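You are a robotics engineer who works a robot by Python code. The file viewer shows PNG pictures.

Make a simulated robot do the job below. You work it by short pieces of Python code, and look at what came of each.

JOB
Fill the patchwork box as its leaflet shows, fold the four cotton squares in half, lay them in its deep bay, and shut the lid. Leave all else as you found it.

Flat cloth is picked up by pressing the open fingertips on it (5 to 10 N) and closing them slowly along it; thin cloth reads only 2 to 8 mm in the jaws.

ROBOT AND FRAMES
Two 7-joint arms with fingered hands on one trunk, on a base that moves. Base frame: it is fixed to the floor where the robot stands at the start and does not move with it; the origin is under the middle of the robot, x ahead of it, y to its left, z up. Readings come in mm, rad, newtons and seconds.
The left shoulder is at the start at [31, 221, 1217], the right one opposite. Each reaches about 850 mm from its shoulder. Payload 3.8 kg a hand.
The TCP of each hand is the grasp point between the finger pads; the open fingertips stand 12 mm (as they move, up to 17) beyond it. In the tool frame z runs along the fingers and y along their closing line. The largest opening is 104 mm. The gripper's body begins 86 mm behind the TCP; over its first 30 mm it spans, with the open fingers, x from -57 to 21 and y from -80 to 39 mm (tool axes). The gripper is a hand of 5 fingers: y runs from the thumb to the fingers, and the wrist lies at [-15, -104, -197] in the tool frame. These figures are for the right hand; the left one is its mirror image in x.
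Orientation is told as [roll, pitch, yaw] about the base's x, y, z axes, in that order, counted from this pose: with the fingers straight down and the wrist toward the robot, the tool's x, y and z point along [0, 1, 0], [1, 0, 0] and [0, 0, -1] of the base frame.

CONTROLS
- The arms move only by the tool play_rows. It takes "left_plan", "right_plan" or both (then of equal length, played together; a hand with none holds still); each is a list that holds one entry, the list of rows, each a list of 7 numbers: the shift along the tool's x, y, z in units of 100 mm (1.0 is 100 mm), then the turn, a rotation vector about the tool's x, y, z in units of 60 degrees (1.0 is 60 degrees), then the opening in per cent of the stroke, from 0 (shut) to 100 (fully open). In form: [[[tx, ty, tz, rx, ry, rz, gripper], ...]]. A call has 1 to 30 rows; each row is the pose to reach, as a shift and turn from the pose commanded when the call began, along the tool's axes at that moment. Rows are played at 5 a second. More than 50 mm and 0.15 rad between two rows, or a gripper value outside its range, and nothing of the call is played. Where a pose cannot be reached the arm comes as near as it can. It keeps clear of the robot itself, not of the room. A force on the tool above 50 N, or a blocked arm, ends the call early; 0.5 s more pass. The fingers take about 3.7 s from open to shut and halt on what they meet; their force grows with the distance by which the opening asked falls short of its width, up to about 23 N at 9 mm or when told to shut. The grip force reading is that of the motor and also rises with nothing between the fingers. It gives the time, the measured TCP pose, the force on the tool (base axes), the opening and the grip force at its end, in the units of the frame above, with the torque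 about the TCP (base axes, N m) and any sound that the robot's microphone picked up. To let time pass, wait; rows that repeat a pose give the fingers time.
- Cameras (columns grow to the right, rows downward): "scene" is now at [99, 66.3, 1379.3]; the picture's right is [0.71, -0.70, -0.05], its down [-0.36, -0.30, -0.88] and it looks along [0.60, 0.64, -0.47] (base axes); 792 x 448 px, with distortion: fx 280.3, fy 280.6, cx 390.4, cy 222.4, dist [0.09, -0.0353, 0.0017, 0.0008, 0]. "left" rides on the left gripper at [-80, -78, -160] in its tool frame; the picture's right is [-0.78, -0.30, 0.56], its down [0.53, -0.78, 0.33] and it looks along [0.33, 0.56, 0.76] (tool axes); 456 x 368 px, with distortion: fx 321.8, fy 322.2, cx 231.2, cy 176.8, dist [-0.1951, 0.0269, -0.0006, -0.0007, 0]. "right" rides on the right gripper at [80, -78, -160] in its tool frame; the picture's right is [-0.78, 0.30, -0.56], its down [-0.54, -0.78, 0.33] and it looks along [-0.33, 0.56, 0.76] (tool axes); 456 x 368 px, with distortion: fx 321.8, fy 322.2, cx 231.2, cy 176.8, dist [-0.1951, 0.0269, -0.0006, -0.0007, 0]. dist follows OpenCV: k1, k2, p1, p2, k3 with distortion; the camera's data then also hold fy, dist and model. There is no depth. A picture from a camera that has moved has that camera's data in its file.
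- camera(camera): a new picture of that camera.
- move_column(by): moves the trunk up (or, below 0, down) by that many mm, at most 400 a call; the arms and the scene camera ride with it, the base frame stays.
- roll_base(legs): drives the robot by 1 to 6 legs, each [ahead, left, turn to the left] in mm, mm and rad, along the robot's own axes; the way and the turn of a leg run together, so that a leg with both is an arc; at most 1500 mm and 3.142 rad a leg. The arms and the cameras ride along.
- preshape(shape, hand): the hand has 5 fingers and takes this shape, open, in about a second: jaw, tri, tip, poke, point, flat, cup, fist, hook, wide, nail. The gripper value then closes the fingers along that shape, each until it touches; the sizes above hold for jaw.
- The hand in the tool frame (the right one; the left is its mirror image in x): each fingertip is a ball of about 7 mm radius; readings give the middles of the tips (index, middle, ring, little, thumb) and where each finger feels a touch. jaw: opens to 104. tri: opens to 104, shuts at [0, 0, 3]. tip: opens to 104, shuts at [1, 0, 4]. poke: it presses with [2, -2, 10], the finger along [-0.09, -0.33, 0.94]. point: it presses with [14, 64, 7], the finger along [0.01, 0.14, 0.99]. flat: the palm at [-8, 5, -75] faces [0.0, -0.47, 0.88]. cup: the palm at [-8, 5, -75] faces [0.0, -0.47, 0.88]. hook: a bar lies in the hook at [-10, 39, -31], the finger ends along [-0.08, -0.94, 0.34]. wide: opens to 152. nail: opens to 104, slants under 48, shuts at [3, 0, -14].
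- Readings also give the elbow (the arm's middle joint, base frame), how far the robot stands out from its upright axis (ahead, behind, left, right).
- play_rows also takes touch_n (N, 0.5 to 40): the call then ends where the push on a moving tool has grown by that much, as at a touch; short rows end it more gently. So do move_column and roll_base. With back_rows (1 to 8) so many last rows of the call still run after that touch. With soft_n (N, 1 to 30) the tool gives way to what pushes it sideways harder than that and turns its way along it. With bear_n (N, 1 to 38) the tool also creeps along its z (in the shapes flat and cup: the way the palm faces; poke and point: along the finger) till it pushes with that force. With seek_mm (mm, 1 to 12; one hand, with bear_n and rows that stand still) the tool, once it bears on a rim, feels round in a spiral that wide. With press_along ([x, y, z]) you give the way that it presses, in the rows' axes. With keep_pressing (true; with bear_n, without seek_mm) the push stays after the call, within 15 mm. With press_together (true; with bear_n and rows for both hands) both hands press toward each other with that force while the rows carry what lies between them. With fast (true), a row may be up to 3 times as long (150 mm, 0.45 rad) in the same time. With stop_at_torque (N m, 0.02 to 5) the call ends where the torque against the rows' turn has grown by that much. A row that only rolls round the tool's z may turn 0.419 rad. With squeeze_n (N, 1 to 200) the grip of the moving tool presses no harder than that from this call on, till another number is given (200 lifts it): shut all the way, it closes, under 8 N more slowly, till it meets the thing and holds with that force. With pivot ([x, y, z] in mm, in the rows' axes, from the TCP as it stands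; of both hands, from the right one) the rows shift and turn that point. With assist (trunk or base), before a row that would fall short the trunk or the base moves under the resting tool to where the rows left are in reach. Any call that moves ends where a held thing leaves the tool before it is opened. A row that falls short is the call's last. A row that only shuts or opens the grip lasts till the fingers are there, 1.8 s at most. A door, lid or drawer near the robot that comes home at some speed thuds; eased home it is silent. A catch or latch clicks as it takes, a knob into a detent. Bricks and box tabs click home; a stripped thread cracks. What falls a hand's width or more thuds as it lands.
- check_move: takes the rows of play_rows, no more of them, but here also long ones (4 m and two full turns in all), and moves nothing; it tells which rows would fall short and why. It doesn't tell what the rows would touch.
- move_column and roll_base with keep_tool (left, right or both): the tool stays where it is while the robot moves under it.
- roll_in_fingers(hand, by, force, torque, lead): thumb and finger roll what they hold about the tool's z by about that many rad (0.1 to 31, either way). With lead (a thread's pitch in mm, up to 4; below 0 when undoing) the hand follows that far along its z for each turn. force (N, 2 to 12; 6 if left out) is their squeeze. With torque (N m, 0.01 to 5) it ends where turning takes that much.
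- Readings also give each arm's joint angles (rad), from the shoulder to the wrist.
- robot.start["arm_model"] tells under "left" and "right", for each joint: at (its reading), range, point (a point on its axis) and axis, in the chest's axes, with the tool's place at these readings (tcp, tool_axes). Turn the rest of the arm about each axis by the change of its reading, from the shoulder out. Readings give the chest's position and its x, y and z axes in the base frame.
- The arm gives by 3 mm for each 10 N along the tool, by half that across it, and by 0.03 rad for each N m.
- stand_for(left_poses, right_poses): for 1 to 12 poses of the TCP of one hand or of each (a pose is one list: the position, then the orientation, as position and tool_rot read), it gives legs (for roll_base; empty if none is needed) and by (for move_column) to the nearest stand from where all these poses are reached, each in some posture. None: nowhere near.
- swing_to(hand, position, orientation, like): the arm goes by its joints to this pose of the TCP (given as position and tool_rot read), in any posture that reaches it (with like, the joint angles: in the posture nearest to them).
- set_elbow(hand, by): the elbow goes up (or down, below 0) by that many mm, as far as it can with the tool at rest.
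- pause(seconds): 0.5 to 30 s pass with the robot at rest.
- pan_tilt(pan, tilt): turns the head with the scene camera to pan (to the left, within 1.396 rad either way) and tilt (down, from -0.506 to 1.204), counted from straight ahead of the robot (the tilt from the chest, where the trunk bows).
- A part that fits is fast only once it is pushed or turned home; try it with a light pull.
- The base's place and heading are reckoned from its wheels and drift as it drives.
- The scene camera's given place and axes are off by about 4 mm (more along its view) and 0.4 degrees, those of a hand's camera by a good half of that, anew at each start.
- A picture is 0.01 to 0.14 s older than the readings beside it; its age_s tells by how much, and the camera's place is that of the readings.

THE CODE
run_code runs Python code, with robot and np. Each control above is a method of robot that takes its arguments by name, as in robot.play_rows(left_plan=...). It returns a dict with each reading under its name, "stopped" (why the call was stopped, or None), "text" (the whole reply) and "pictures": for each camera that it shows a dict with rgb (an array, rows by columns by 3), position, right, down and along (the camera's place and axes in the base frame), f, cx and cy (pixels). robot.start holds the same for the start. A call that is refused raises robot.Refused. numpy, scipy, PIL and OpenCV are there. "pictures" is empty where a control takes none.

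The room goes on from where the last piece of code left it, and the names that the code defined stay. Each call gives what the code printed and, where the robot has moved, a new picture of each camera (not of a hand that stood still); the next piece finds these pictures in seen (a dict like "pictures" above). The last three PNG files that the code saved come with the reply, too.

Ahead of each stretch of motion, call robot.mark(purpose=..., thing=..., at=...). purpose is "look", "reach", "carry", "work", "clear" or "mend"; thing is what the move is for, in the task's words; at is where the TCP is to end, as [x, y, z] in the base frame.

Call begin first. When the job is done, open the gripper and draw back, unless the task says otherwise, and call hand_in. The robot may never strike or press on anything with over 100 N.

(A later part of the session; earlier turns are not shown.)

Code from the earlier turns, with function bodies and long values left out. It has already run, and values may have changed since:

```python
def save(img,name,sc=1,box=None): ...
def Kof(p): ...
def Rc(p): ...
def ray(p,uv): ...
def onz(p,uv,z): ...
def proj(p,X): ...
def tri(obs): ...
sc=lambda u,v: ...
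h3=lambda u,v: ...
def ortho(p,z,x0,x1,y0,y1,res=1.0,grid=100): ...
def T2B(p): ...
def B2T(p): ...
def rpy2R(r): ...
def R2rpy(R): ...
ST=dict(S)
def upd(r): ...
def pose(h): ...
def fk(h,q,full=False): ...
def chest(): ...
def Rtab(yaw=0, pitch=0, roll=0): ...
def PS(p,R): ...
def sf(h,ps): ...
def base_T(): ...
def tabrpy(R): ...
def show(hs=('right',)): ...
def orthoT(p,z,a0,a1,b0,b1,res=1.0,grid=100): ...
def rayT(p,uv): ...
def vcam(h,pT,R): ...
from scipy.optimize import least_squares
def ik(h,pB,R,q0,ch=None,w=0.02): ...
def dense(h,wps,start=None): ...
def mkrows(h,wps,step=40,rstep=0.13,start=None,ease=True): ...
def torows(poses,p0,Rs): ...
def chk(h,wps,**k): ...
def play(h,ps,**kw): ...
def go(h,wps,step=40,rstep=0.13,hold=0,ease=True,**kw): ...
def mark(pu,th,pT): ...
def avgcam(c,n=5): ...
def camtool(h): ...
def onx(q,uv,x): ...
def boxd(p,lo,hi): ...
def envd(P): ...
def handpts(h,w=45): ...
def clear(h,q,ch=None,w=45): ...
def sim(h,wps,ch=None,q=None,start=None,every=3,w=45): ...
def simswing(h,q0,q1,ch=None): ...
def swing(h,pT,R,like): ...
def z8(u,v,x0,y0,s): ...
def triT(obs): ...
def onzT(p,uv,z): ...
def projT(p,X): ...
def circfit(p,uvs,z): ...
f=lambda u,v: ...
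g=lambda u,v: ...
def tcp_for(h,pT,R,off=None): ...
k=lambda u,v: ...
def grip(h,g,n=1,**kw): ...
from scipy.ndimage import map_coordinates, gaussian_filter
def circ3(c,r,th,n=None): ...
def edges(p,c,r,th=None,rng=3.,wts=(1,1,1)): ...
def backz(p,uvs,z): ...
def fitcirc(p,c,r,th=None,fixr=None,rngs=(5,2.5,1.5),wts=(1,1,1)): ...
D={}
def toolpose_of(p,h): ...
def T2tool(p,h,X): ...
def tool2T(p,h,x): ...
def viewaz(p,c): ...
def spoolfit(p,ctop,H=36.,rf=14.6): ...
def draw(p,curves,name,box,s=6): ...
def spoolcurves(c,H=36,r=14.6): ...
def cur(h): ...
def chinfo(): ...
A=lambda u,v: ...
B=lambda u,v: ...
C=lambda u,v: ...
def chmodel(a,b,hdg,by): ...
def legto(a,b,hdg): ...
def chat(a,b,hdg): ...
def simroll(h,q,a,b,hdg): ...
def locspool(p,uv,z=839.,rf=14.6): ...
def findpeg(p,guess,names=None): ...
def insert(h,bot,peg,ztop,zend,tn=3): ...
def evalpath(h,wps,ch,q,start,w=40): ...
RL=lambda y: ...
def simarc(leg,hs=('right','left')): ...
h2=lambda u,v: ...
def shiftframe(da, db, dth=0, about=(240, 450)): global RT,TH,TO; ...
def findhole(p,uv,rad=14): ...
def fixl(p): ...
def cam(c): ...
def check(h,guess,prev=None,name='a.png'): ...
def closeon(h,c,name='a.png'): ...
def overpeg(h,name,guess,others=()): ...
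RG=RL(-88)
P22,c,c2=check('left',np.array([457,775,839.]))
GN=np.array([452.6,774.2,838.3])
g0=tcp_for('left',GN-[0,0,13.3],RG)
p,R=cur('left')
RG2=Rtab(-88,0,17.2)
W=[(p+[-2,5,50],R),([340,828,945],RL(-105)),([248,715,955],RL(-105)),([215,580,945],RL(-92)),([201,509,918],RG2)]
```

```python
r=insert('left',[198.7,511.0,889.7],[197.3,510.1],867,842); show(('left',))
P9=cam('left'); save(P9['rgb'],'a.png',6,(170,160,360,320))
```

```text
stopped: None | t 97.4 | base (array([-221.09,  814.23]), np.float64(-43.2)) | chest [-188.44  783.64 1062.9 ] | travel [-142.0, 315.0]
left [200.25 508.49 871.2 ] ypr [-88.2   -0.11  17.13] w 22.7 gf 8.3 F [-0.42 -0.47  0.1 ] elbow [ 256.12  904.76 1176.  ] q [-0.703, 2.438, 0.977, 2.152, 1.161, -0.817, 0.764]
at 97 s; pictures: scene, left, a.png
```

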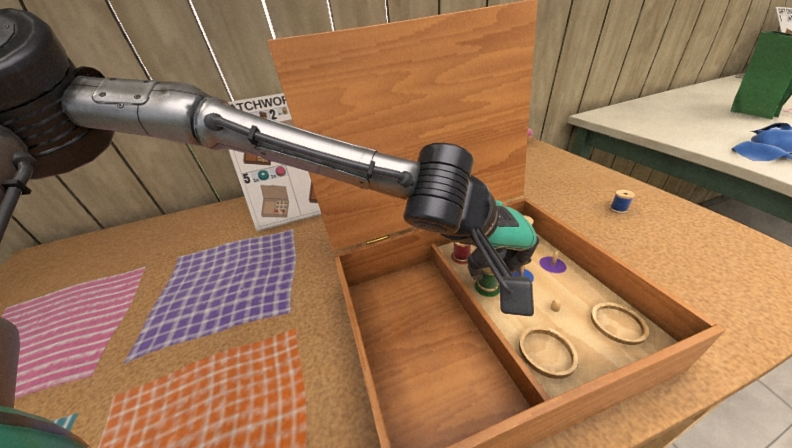

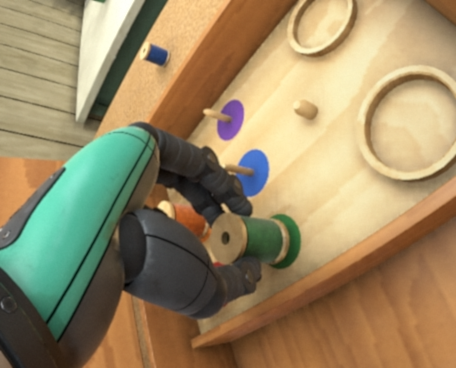

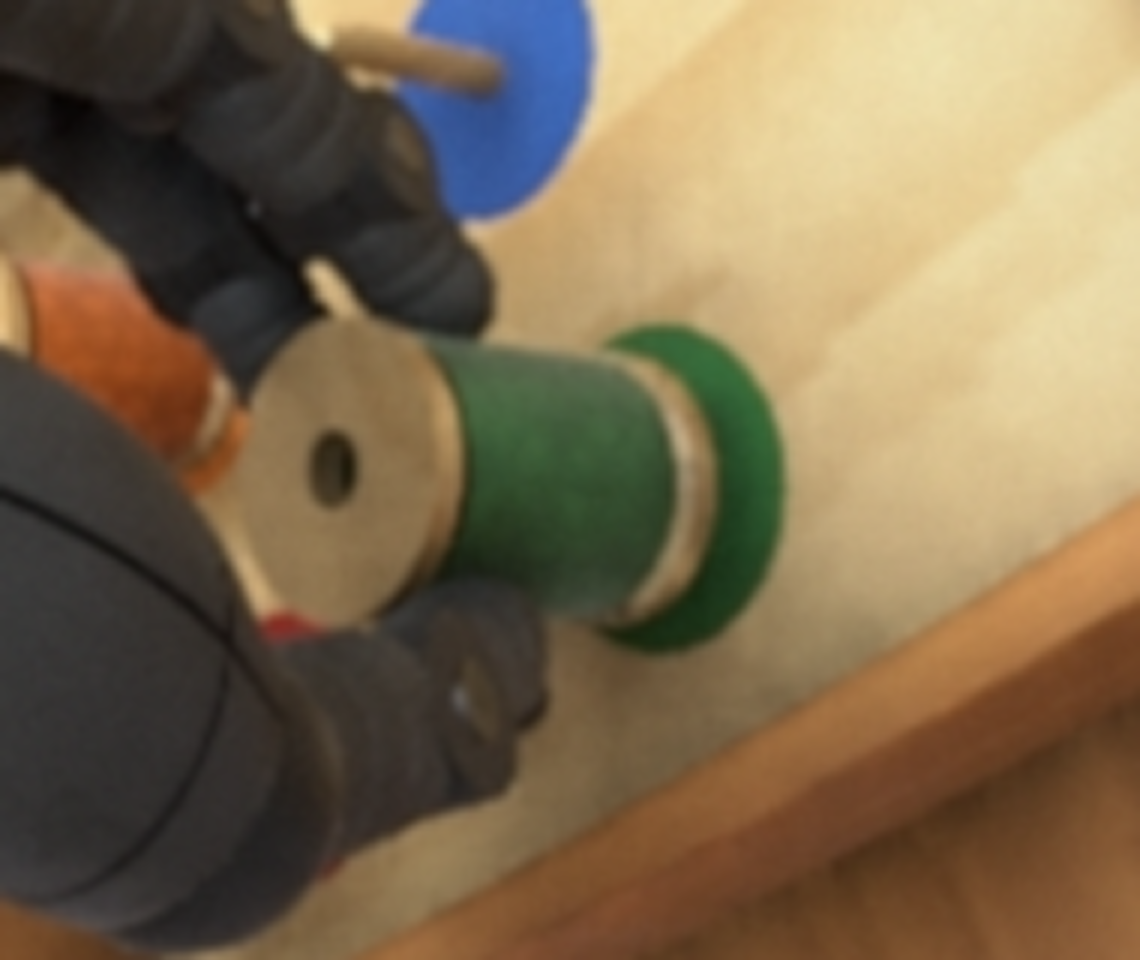

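```python
p,R=cur('left')
mark('clear','green spool',[215,690,985]); grip('left',31)
go('left',[(p+[-1,0,30],R,31),([200,570,960],RL(-80),50),([235,690,985],Rtab(-65,0,5),60)]); show(('left',))
qr=np.array(ST['right_joint angles'])
for st_ in [(-245,255,40),(-240,258,45),(-250,250,36),(-235,262,42)]:
    ch=chat(*st_); t,R=fk('right',qr); s0=(ch[1]@t+ch[0],ch[1]@R); out=[]
    Rr=lambda y,p=0,r=-17:Rtab(y,p,r)
    q,a=evalpath('right',[([600,140,920],Rr(30)),([667,150,829],Rr(30))],ch,qr,s0); out.append(a)
    q,a=evalpath('right',[([600,160,920],Rr(30)),([330,240,950],Rr(35)),([230,350,945],Rr(35)),([205,388,876],Rr(35))],ch,q,(T2B([667,150,829]),Rr(30)),25); out.append(a)
    q2,a=evalpath('right',[([240,320,950],Rr(35)),([450,230,930],Rr(50)),([593,375,815],Rr(65))],ch,q,(T2B([205,388,876]),Rr(35)),35); out.append(a)
    q3,a=evalpath('right',[([240,320,950],Rr(35)),([450,130,930],Rr(35)),([695,38,818],Rr(30,-8,-22))],ch,q,(T2B([205,388,876]),Rr(35)),70); out.append(a)
    print(st_,B2T(s0[0]).round(),out)
```

```text
stopped: None | t 101.0 | base (array([-221.09,  814.23]), np.float64(-43.2)) | chest [-188.53  783.68 1062.9 ] | travel [-142.0, 315.0]
left [233.95 690.27 984.5 ] ypr [-65.23   0.     4.87] w 61.5 gf 0.1 F [-0.18  0.08  0.  ] elbow [ 216.63 1100.67 1095.8 ] q [-0.236, 1.686, 0.983, 2.435, 1.588, -1.304, 0.588]
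(-245, 255, 40) [358. 185. 976.] [(0, 117, 116, 2.15), (3, 96, 4, 2.48), (8, 93, -3, 2.48), (9, 112, -5, 2.48)]
(-240, 258, 45) [367. 241. 976.] [(0, 128, 68, 2.16), (18, 102, 17, 2.48), (23, 95, 11, 2.48), (23, 112, 3, 2.48)]
(-250, 250, 36) [347. 138. 976.] [(0, 122, 155, 2.14), (0, 96, 4, 2.43), (0, 87, -6, 2.45), (0, 112, -6, 2.46)]
(-235, 262, 42) [370. 213. 976.] [(0, 120, 94, 2.15), (15, 100, 14, 2.48), (20, 95, 8, 2.48), (20, 112, -1, 2.48)]
at 101 s; pictures: scene, left
```

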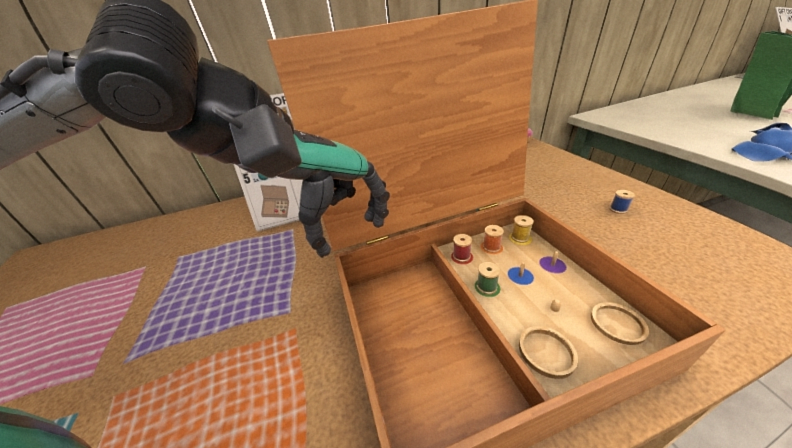

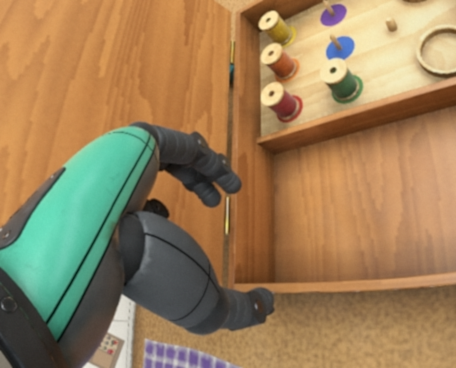

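```python
MID=(-252,252,36); leg=legto(*MID); simarc(leg)
mark('reach','blue spool',[305,125,829])
r=upd(robot.roll_base(legs=[leg])); show(('left','right'))
r=upd(robot.pan_tilt(pan=-0.5,tilt=0.5))
P26={'right':avgcam('right',3),'scene':avgcam('scene',3)}
save(P26['right']['rgb'],'a.png',3)
```

```text
[-291.  714.] -27 [([-123.0, 131.0, 976.0], ((335, 'box'), (175, 'table', 0))), ([181.0, 719.0, 985.0], ((191, 'lid'), (91, 'box', 2)))]
[-330.  599.] -12 [([-10.0, 83.0, 976.0], ((296, 'table'), (163, 'table', 0))), ([122.0, 732.0, 985.0], ((212, 'box'), (86, 'box', 1)))]
[-337.  478.] 4 [([112.0, 69.0, 976.0], ((276, 'box'), (163, 'table', 0))), ([62.0, 729.0, 985.0], ((212, 'box'), (85, 'box', 0)))]
[-310.  359.] 20 [([234.0, 88.0, 976.0], ((245, 'table'), (163, 'table', 0))), ([5.0, 709.0, 985.0], ((227, 'box'), (86, 'box', 1)))]
[-252.  252.] 36 [([345.0, 140.0, 976.0], ((207, 'table'), (136, 'lid', 3))), ([-45.0, 675.0, 985.0], ((248, 'box'), (87, 'box', 0)))]
stopped: None | t 105.2 | base (array([-271.41,  245.48]), np.float64(32.9)) | chest [-232.12  270.73 1062.8 ] | travel [-142.0, 314.0]
left [-38.86 658.22 984.6 ] ypr [10.8   0.06  5.1 ] w 61.5 gf 0.0 F [ 0.01 -0.22 -0.1 ] elbow [-441.19  741.01 1097.  ] q [-0.236, 1.689, 0.983, 2.433, 1.588, -1.306, 0.588]
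right [320.09 101.08 975.3 ] ypr [ 56.7   -0.17 -17.07] w 47.2 gf 0.3 F [0.5  0.66 0.3 ] elbow [ -27.57 -171.01 1134.  ] q [1.328, 2.115, -0.845, 2.208, 1.819, -0.948, -0.278]
at 107 s; pictures: scene, right, left, a.png
```

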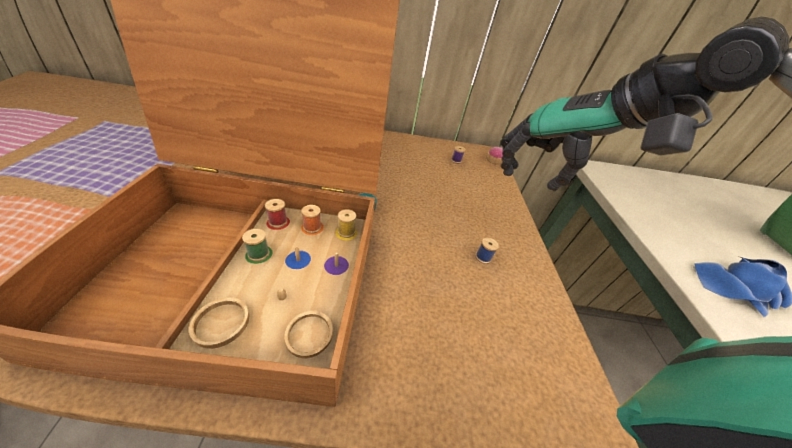

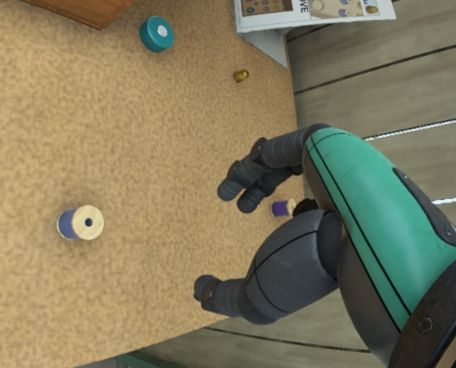

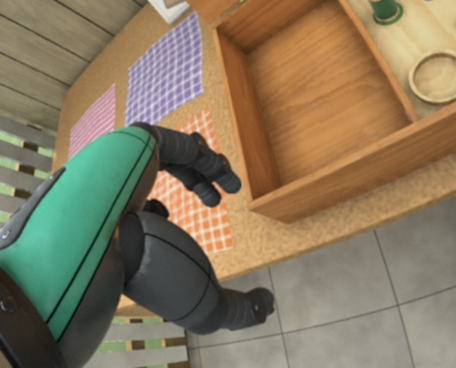

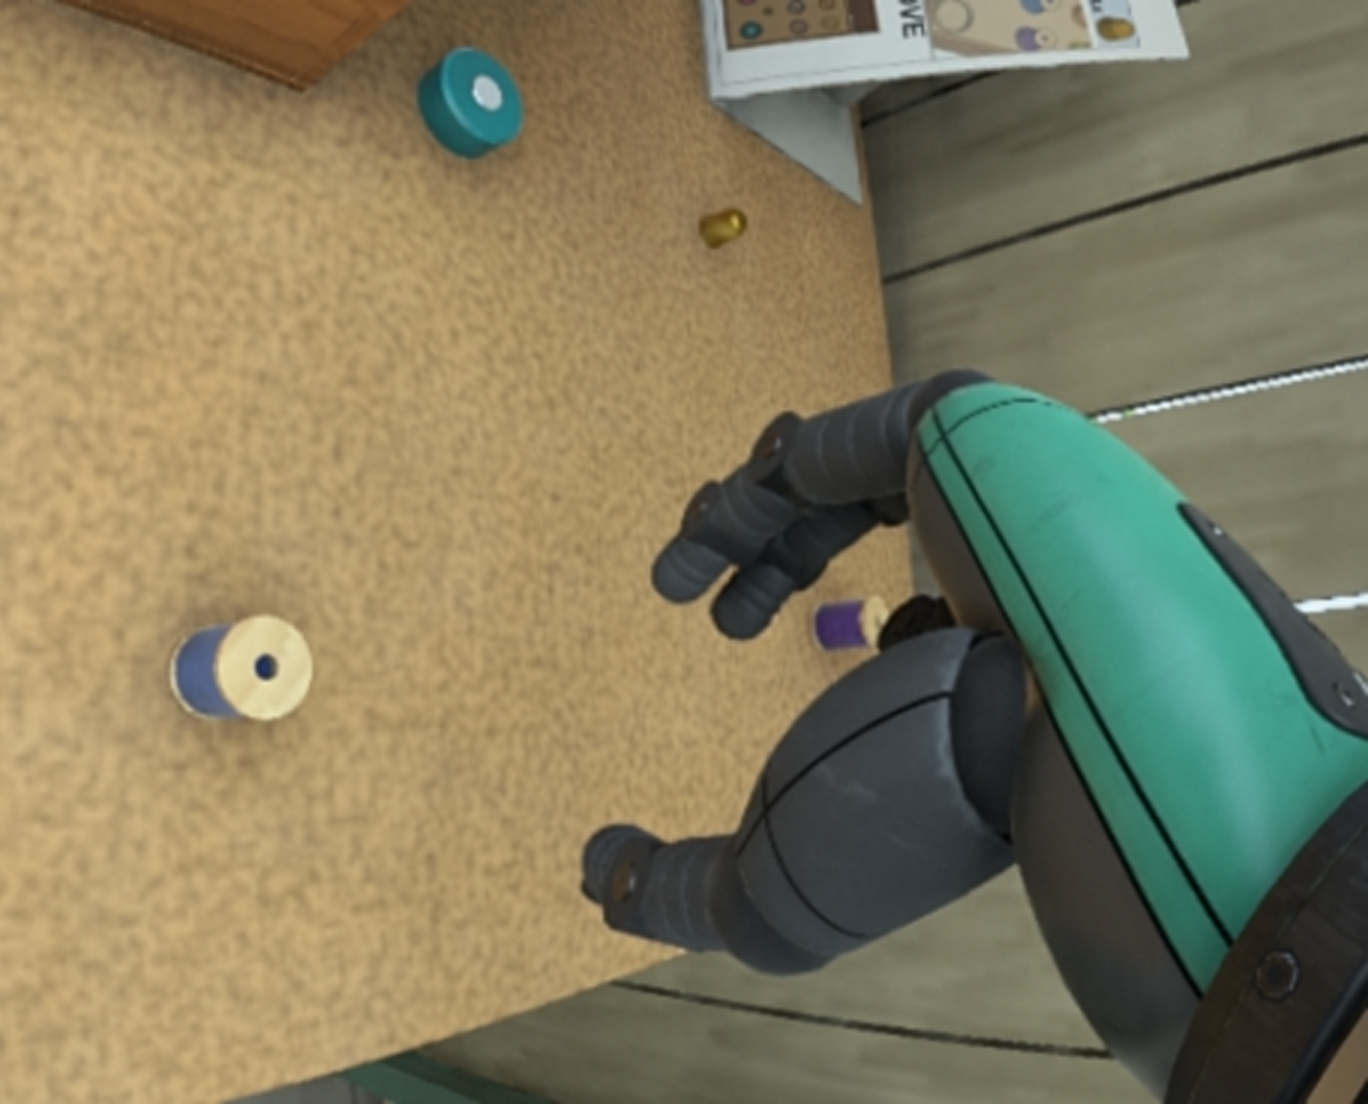

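```python
pr=P26['right']; ps_=P26['scene']
print('blue',locspool(pr,h3(266,666)),'was 305.5,125')
print('tape',onzT(pr,h3(487,92),820),'was 406.6,369.5'); print('leaf',onzT(pr,h3(714,100),800),'was 596,462'); print('box corner',onzT(pr,h3(303,92),800))
print('thimble',onzT(pr,h3(712,232),800),'was 582,369')
for k_,uv in dict(blue=(298,260),purple=(336,265)).items(): print(k_,findpeg(ps_,onzT(ps_,uv,845)),D[k_])
print([onzT(ps_,uv,888) for uv in ((375,198),(337,376),(160,166))])
print('purple',onzT(pr,h3(826,628),800), onzT(ps_,(459,149),846),'pin',onzT(ps_,(496,153),835))
```

```text
blue (array([298.41, 119.77, 839.  ]), 14.74, array([297.24, 119.63, 841.47])) was 305.5,125
tape [399.8  363.39 820.  ] was 406.6,369.5
leaf [591.71 459.93 800.  ] was 596,462
box corner [323.7  341.22 800.  ]
thimble [577.99 363.73 800.  ] was 582,369
blue (array([193.06, 441.38, 845.  ]), 18.29, 0.09, 72, array([188.62, 439.35, 850.54])) [205.9 446.1 837. ]
purple (array([192.94, 382.43, 845.  ]), 18.38, 0.13, 70, array([187.15, 381.02, 852.22])) [205.59 387.6  837.  ]
[array([320.29, 342.36, 888.  ]), array([ 24.6 , 340.31, 888.  ]), array([315.61, 709.26, 888.  ])]
purple [657.99 138.41 800.  ] [658.84 146.98 846.  ] pin [691.24  33.77 835.  ]
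at 107 s; pictures: none, as the robot has not moved
```

```python
shiftframe(-6.5,-5.5)
BL=locspool(pr,h3(266,666))[0]; print(BL)
RB=Rtab(50,0,-17); g0=tcp_for('right',BL-[0,0,13.3],RB)
W=[(g0+[0,-1,45],RB,48),(g0,RB,46)]; sim('right',W)
mark('reach','blue spool',g0); go('right',W,step=32); show()
P27,c,c2=check('right',BL,pr)
```

```text
[304.91 125.27 839.  ]
0 [320. 112. 956.] e0 el [ -24. -165. 1137.] ((211, 'table'), (143, 'table', 0)) [1.31, 2.13, -0.88, 2.26, 1.76, -0.89, -0.21]
3 [307. 126. 846.] e0 el [  -2. -158. 1142.] ((155, 'table'), (33, 'table', 0)) [1.14, 2.1, -1.09, 2.4, 1.23, -0.64, 0.25]
4 [307. 127. 829.] e0 el [   4. -158. 1138.] ((138, 'table'), (16, 'table', 0)) [1.13, 2.07, -1.14, 2.39, 1.14, -0.61, 0.31]
stopped: None | t 108.5 | base (array([-265.06,  251.15]), np.float64(32.8)) | chest [-226.23  276.6  1063.1 ] | travel [-142.0, 314.0]
right [306.94 127.09 829.  ] ypr [ 49.99   0.   -17.07] w 46.8 gf 0.0 F [0.55 0.53 0.4 ] elbow [   4.78 -158.12 1137.9 ] q [1.127, 2.072, -1.14, 2.391, 1.134, -0.616, 0.311]
spool [303.54 123.31 839.  ] 14.4 [305.49 122.98 837.35]
tri (array([304.57, 124.24, 838.68]), [1.1, 1.1])
in tool [ 1.69 -5.45  2.92] [ 0.54 -4.45  5.  ] want [ 1.8 -2.4  3. ]
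at 108 s; pictures: scene, right, a.png
```

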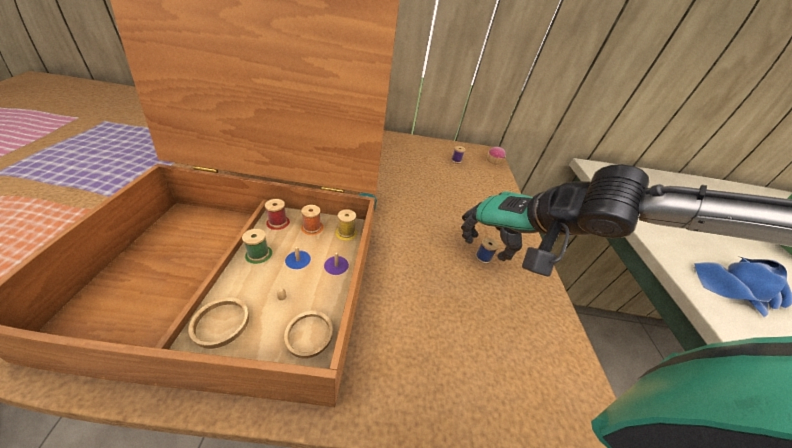

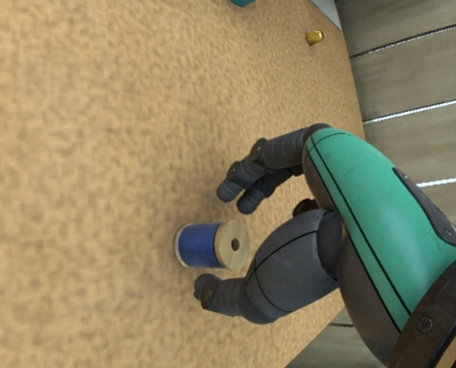

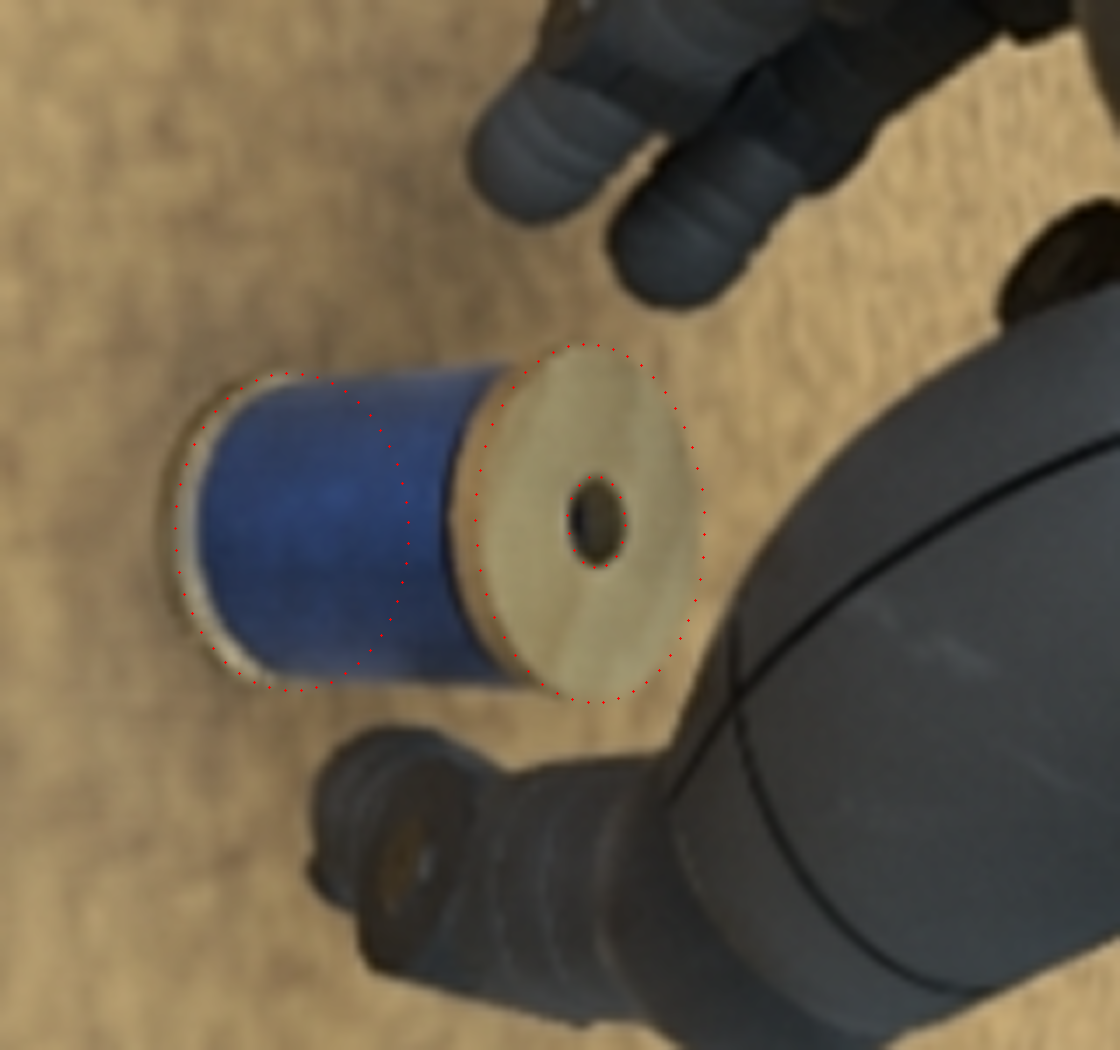

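```python
BL=np.array([303.9,123.3,838.7]); g0=tcp_for('right',BL-[0,0,13.3],RB)
go('right',[(g0,RB,42)],step=6)
P28,top_tool=closeon('right',BL)
p,R=cur('right'); RB2=Rtab(50,0,-17)
W=[(p+[0,3,50],R),([270,280,945],RB2),([215,410,940],RB2),([206,447,918],RB2)]
sim('right',W+[([206,447,870],RB2)],w=24,every=2)
```

```text
stopped: None | t 110.8 | base (array([-265.06,  251.15]), np.float64(32.8)) | chest [-226.1   276.65 1063.  ] | travel [-142.0, 314.0]
right [306.15 123.95 828.7 ] ypr [ 49.99   0.   -17.07] w 20.9 gf 7.8 F [0.46 0.57 0.5 ] elbow [   1.72 -157.91 1140.2 ] q [1.127, 2.086, -1.145, 2.395, 1.141, -0.604, 0.302]
[[10.0, 17.1, 4.1], [-9.0, 15.4, 4.5], [-24.3, -7.0, -61.2], [-36.3, -8.6, -67.2], [0.3, -19.0, 3.4]] [[7.5, 12.9, 4.7], [-5.3, 11.7, 2.8], None, None, [1.2, -13.9, 3.3]]
(array([305.35, 124.39, 838.7 ]), np.float64(3.6957212137837727), 0.02158644869209292, 72) (array([304.84, 124.06, 802.7 ]), np.float64(14.321143376669788), 0.0784366390238258, 35) [-1.59 -0.45 -9.99]
0 [306. 124. 850.] e0 el [  -6. -158. 1146.] ((159, 'table'), (37, 'table', 0)) [1.14, 2.11, -1.08, 2.4, 1.25, -0.63, 0.24]
2 [300. 159. 912.] e0 el [   6. -157. 1141.] ((211, 'table'), (99, 'table', 0)) [1.16, 2.06, -0.83, 2.41, 1.42, -0.85, 0.24]
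4 [284. 230. 938.] e0 el [  84. -133. 1089.] ((169, 'lid'), (77, 'lid', 5)) [1.07, 1.71, -0.54, 2.42, 1.3, -1.22, 0.45]
6 [262. 303. 945.] e0 el [168. -44. 992.] ((125, 'table'), (42, 'lid', 6)) [1.16, 1.16, -0.55, 2.39, 1.04, -1.69, 0.53]
8 [229. 374. 943.] e0 el [200.  47. 968.] ((96, 'table'), (44, 'box', 2)) [1.31, 0.84, -0.75, 2.32, 0.86, -1.88, 0.64]
10 [207. 443. 925.] e0 el [205. 120. 960.] ((88, 'table'), (69, 'box', 2)) [1.39, 0.6, -0.93, 2.19, 0.71, -1.92, 0.72]
12 [206. 447. 870.] e0 el [196. 104. 938.] ((66, 'table'), (57, 'table', 0)) [1.29, 0.64, -1.01, 2.2, 0.6, -1.82, 0.75]
at 111 s; pictures: scene, right, a.png
```

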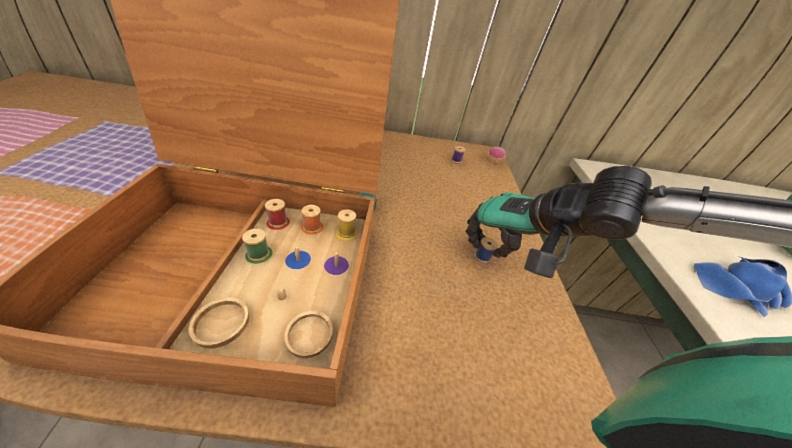

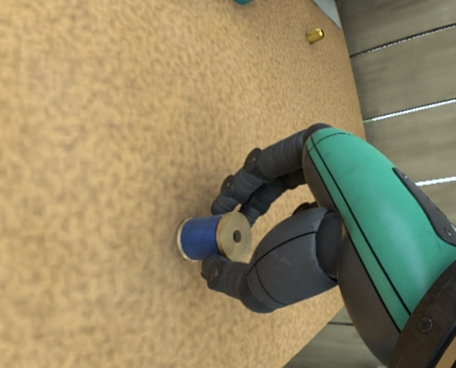

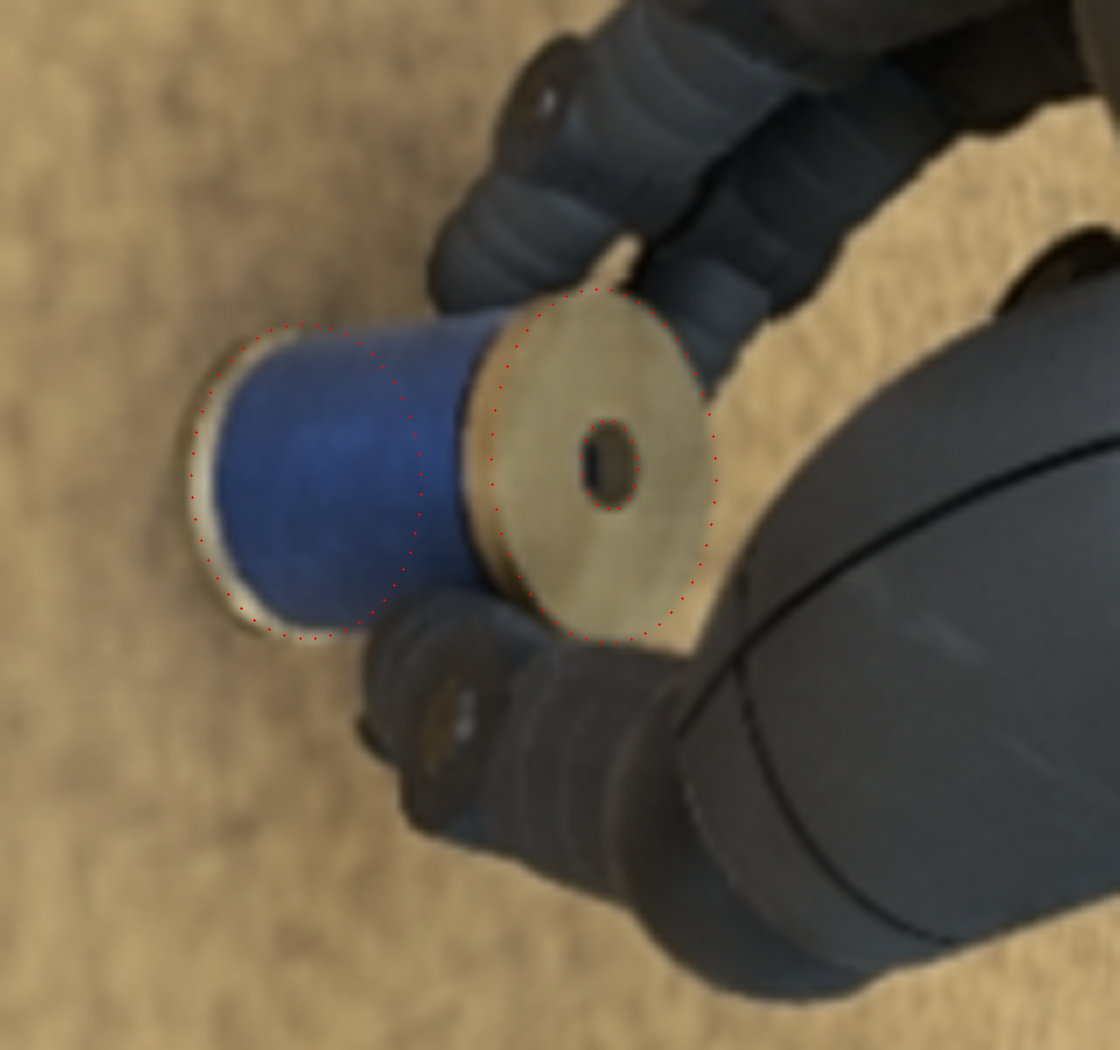

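```python
RB2=Rtab(62,0,-17)
W=[(p+[0,3,50],R),([275,270,942],Rtab(60,0,-17)),([218,405,938],RB2),([206,447,918],RB2)]
sim('right',W+[([206,447,870],RB2)],w=24,every=4)
mark('carry','blue spool',[206,447,871]); go('right',W); show()
P29,f_,hh,bb=overpeg('right','blue',D['blue']+[0,0,1],('purple',))
```

```text
0 [306. 124. 850.] e0 el [  -6. -158. 1145.] ((159, 'table'), (37, 'table', 0)) [1.14, 2.11, -1.08, 2.4, 1.25, -0.63, 0.24]
4 [285. 230. 937.] e0 el [  70. -139. 1101.] ((171, 'lid'), (77, 'lid', 5)) [1.09, 1.78, -0.59, 2.4, 1.4, -1.09, 0.27]
8 [231. 373. 940.] e0 el [193.  20. 971.] ((99, 'table'), (41, 'box', 2)) [1.27, 0.93, -0.7, 2.34, 0.97, -1.72, 0.46]
12 [206. 447. 870.] e0 el [194.  81. 937.] ((65, 'table'), (57, 'table', 0)) [1.25, 0.71, -0.96, 2.24, 0.69, -1.67, 0.56]
stopped: None | t 113.7 | base (array([-265.06,  251.15]), np.float64(32.8)) | chest [-226.35  276.32 1063.7 ] | travel [-142.0, 314.0]
right [205.88 447.45 918.9 ] ypr [ 61.91   0.   -16.73] w 21.0 gf 7.9 F [0.62 0.17 0.3 ] elbow [205.72  94.66 963.8 ] q [1.372, 0.684, -0.923, 2.213, 0.81, -1.745, 0.564]
blue (array([201.34, 444.79, 838.  ]), 18.02, 0.06, 69, array([201.16, 444.78, 838.27]))
purple (array([201.97, 386.61, 838.  ]), 18.11, 0.07, 70, array([201.14, 386.91, 839.26])) [205.59 387.6  837.  ]
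spool (array([205.58, 447.48, 929.05]), np.float64(3.709415379003751), 0.027149065253142757, 72) (array([207.7 , 448.17, 893.05]), np.float64(14.902432643031242), 0.09378269202968603, 22)
at 114 s; pictures: scene, right, a.png
```

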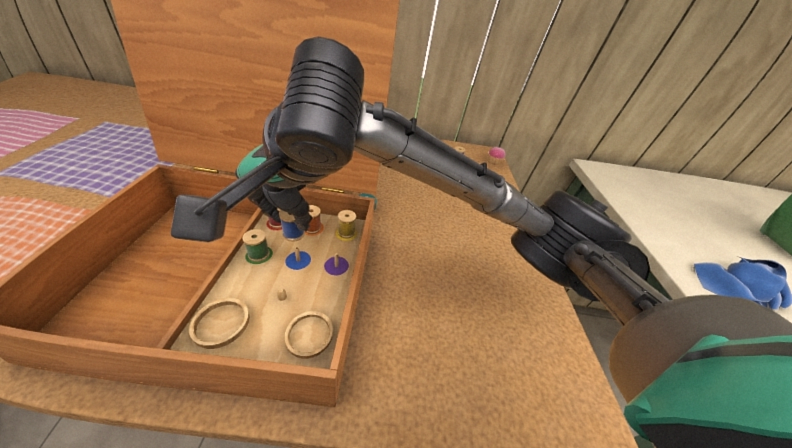

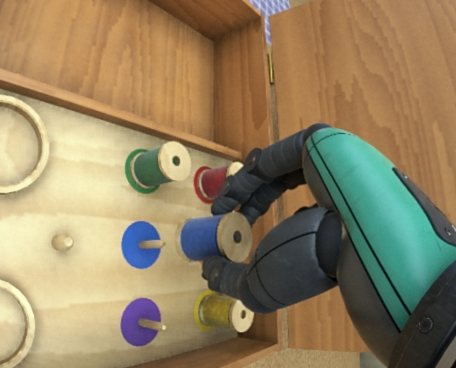

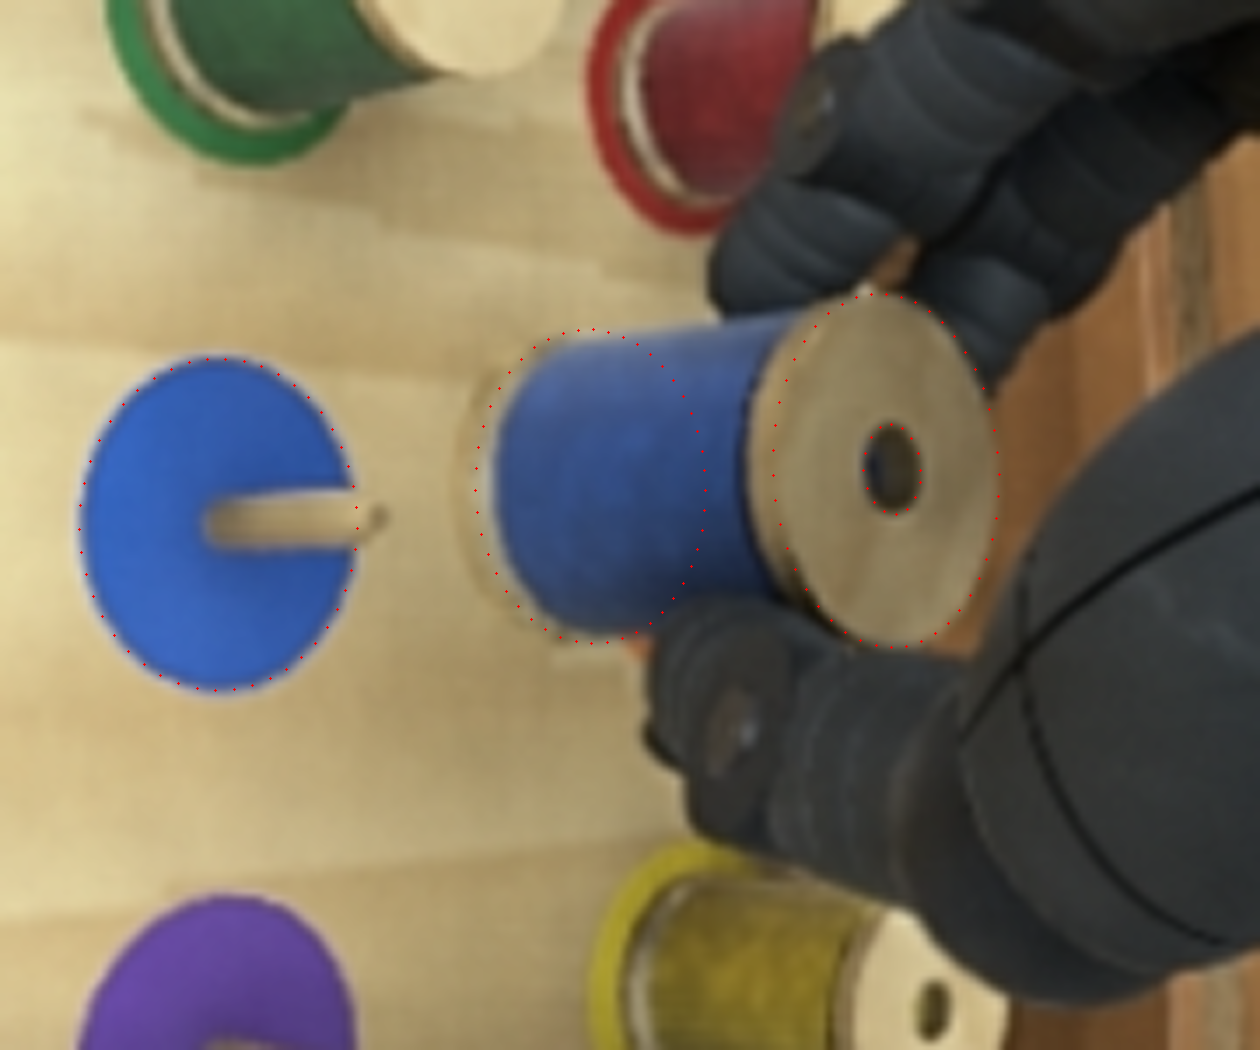

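```python
r=insert('right',[205.7,447.4,889.0],[201.2,444.8],866,843); show()
P9=avgcam('right',2); save(P9['rgb'],'a.png',6,(110,170,300,330))
save(P29['rgb'],'b.png',8,(0,170,140,368))
```

```text
STOPPED stopped in row 8 (right hand): the force on the tool changed by as much as was asked; the commanded pose now lies on the row's line, as far along as the tool got
stopped: stopped in row 8 (right hand): the force on the tool changed by as much as was asked; the commanded pose now lies on the row's line, as far along as the tool got | t 115.9 | base (array([-265.06,  251.15]), np.float64(32.8)) | chest [-226.36  276.55 1063.7 ] | travel [-143.0, 314.0]
right [201.45 444.44 891.4 ] ypr [ 62.03  -0.06 -16.73] w 20.9 gf 8.1 F [0.27 0.64 0.4 ] elbow [199.5   83.07 951.  ] q [1.307, 0.714, -0.953, 2.25, 0.75, -1.7, 0.583]
at 116 s; pictures: scene, right, a.png, b.png
```

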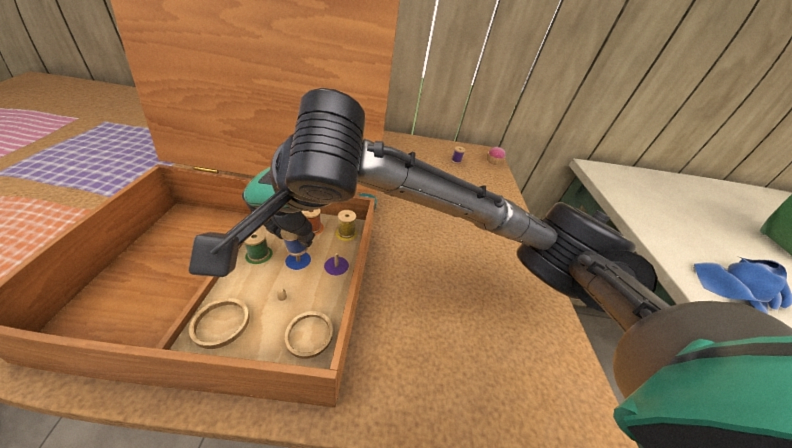

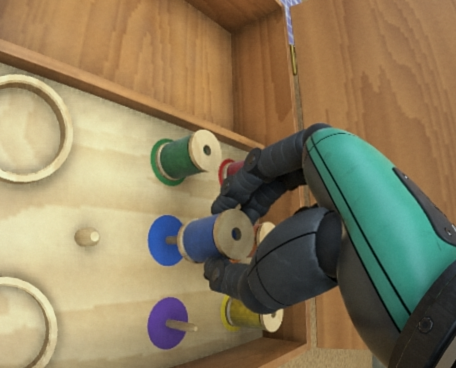

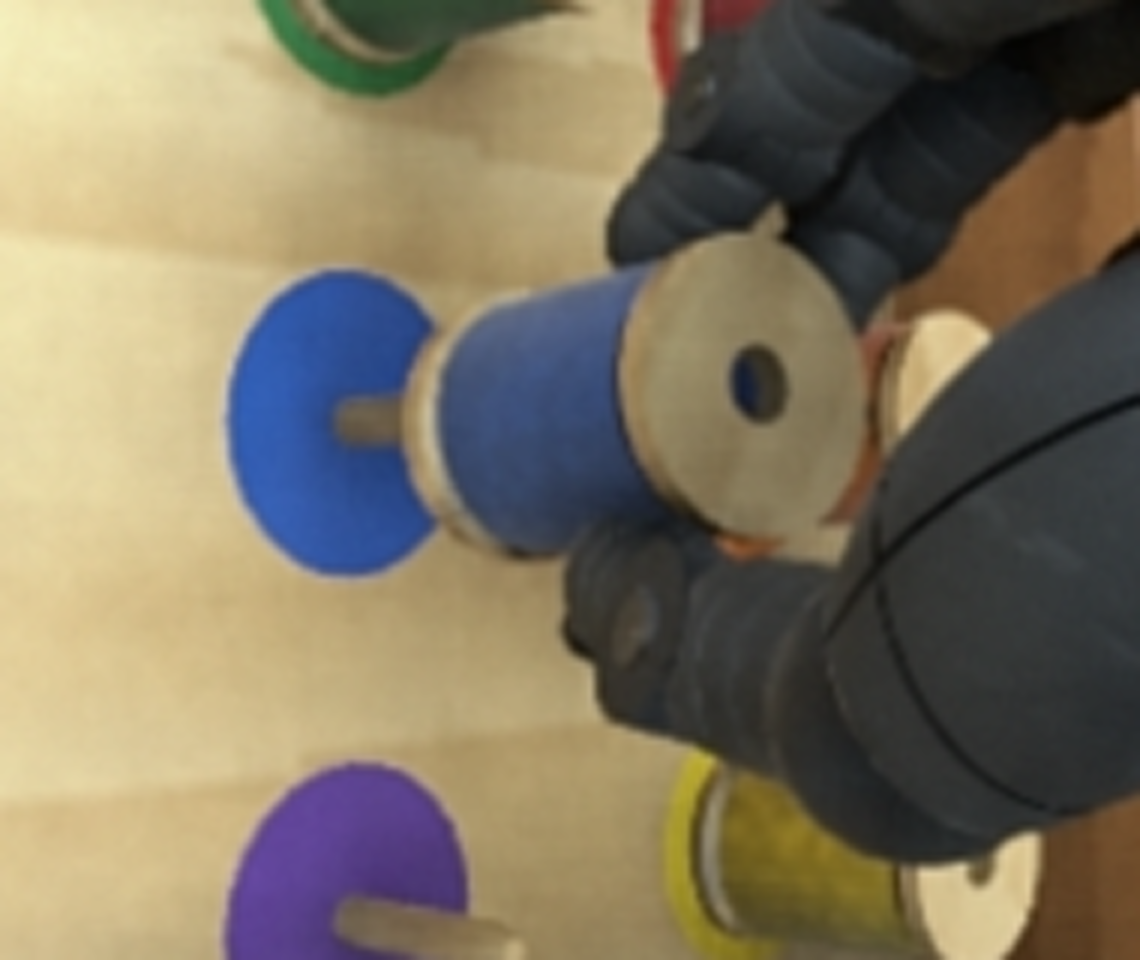

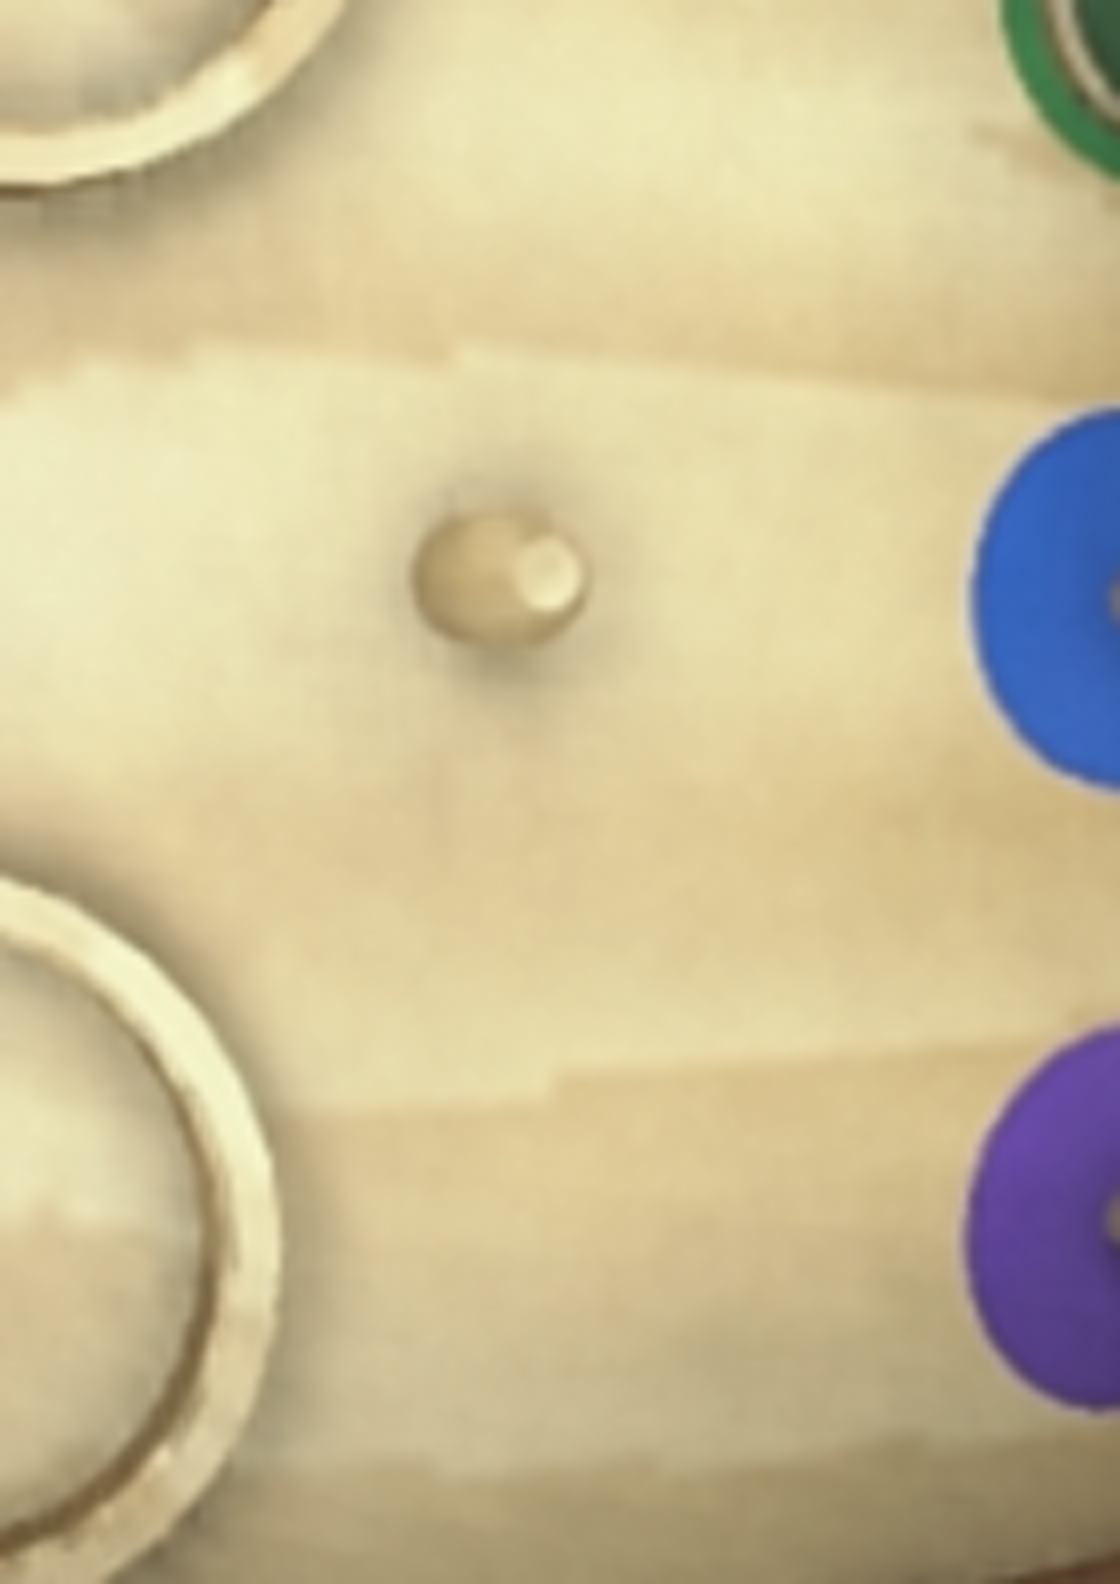

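```python
def edges3(p,c,r,n,th,rng):
    X=circ3(c,r,th,n); uv=projT(p,X); tg=projT(p,circ3(c,r,th+.01,n))-uv; nr=np.c_[tg[:,1],-tg[:,0]]; nr/=np.linalg.norm(nr,axis=1,keepdims=True)
    s=np.arange(-rng-1,rng+1.01,.25); Q=uv[:,None]+nr[:,None]*s[None,:,None]
    im=gaussian_filter(p['rgb'].astype(float),(.5,.5,0))
    V=np.stack([map_coordinates(im[...,k],[Q[...,1],Q[...,0]],order=3,mode='nearest') for k in range(3)],-1)
    G=np.linalg.norm(V[:,2:]-V[:,:-2],axis=-1); sm=s[1:-1]; E=[];N=[];T=[]
    for i in range(len(th)):
        j=G[i,3:-3].argmax()+3; w=G[i,j-3:j+4]**3
        if j in (3,len(sm)-4): continue
        E.append(uv[i]+nr[i]*(sm[j-3:j+4]@w/w.sum()));N.append(nr[i]);T.append(th[i])
    return np.array(E),np.array(N),np.array(T)
SP=dict(rf=14.55,rt=13.1,h1=35.7,hf=4.0)
def posefit(p,top,tilt=(0,0),free=(),rngs=(3,2,1.5,1.5),fixpose=False):
    az=viewaz(p,top); x=np.r_[top,tilt,[SP[k] for k in free]].astype(float)
    def model(x):
        sp=dict(SP); sp.update(zip(free,x[5:])); n=np.array([x[3],x[4],1.]); n/=np.linalg.norm(n); c=x[:3]
        return [(c,sp['rf'],n,az+np.pi+np.linspace(-1.75,1.75,50)),(c,3.7,n,np.linspace(0,6.28,24,endpoint=False)),
                (c-n*sp['hf'],sp['rf'],n,az+np.linspace(-1.0,1.0,25)),(c-n*sp['h1'],sp['rt'],n,az+np.linspace(-1.25,1.25,40))]
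    for rng in rngs:
        Es=[edges3(p,*m,rng) for m in model(x)]
        def res(x):
            o=[((projT(p,circ3(m[0],m[1],T,m[2]))-E)*N).sum(1) for m,(E,N,T) in zip(model(x),Es) if len(E)]
            if fixpose: o.append(np.r_[(x[2]-top[2])*20,x[3:5]*1000])
            return np.concatenate(o)
        s=least_squares(res,x,loss='cauchy',f_scale=.4,x_scale=np.r_[1,1,1,.03,.03,np.ones(len(free))]); x=s.x
    n=np.array([x[3],x[4],1.]); n/=np.linalg.norm(n)
    return x,n,float(np.median(np.abs(s.fun))),[circ3(m[0],m[1],m[3],m[2]) for m in model(x)]
x,n,e,cv=posefit(P27,[303.9,123.3,838.7],free=('rf','rt','h1','hf'),fixpose=True); print(x,e)
SP.update(zip(('rf','rt','h1','hf'),x[5:]))
for nm,P,t in [('P27',P27,[303.9,123.3,838.7]),('P28',P28,[305.35,124.39,838.7]),('P29',P29,[205.58,447.48,929.05])]:
    x,n,e,cv=posefit(P,t); print(nm,x[:3],'tilt',np.degrees(x[3:5]),'bottom',x[:3]-n*39.7,e)
P30=avgcam('right',4)
x,n,e,cv=posefit(P30,onzT(P30,z8(760,382,110,170,6),904),tilt=(-.1,0),rngs=(5,3,2,1.5,1.5)); print('now',x[:3],'tilt',np.degrees(x[3:5]),'bottom',x[:3]-n*39.7,e)
print(findpeg(P30,np.array([201.2,444.8,838.2])))
draw(P30,cv,'a.png',(130,180,280,300),9)
```

```text
[303.82 123.33 838.7    0.    -0.    14.33  13.6   34.33   2.79] 0.13726949249117323
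P27 [303.97 123.28 838.56] tilt [ 0.1  -0.23] bottom [303.9  123.44 798.87] 0.10408671097771854
P28 [304.43 124.52 839.39] tilt [-0.62  0.72] bottom [304.85 124.02 799.69] 0.0774023029208839
P29 [204.3  447.38 930.08] tilt [0.09 0.23] bottom [204.24 447.22 890.38] 0.05976317806590074
now [195.38 445.81 905.22] tilt [-8.01  4.24] bottom [200.87 442.91 866.01] 0.09037026669820045
(array([200.41, 444.64, 838.2 ]), 17.96, 0.09, 60, array([200.73, 444.67, 837.8 ]))
at 116 s; pictures: a.png
```

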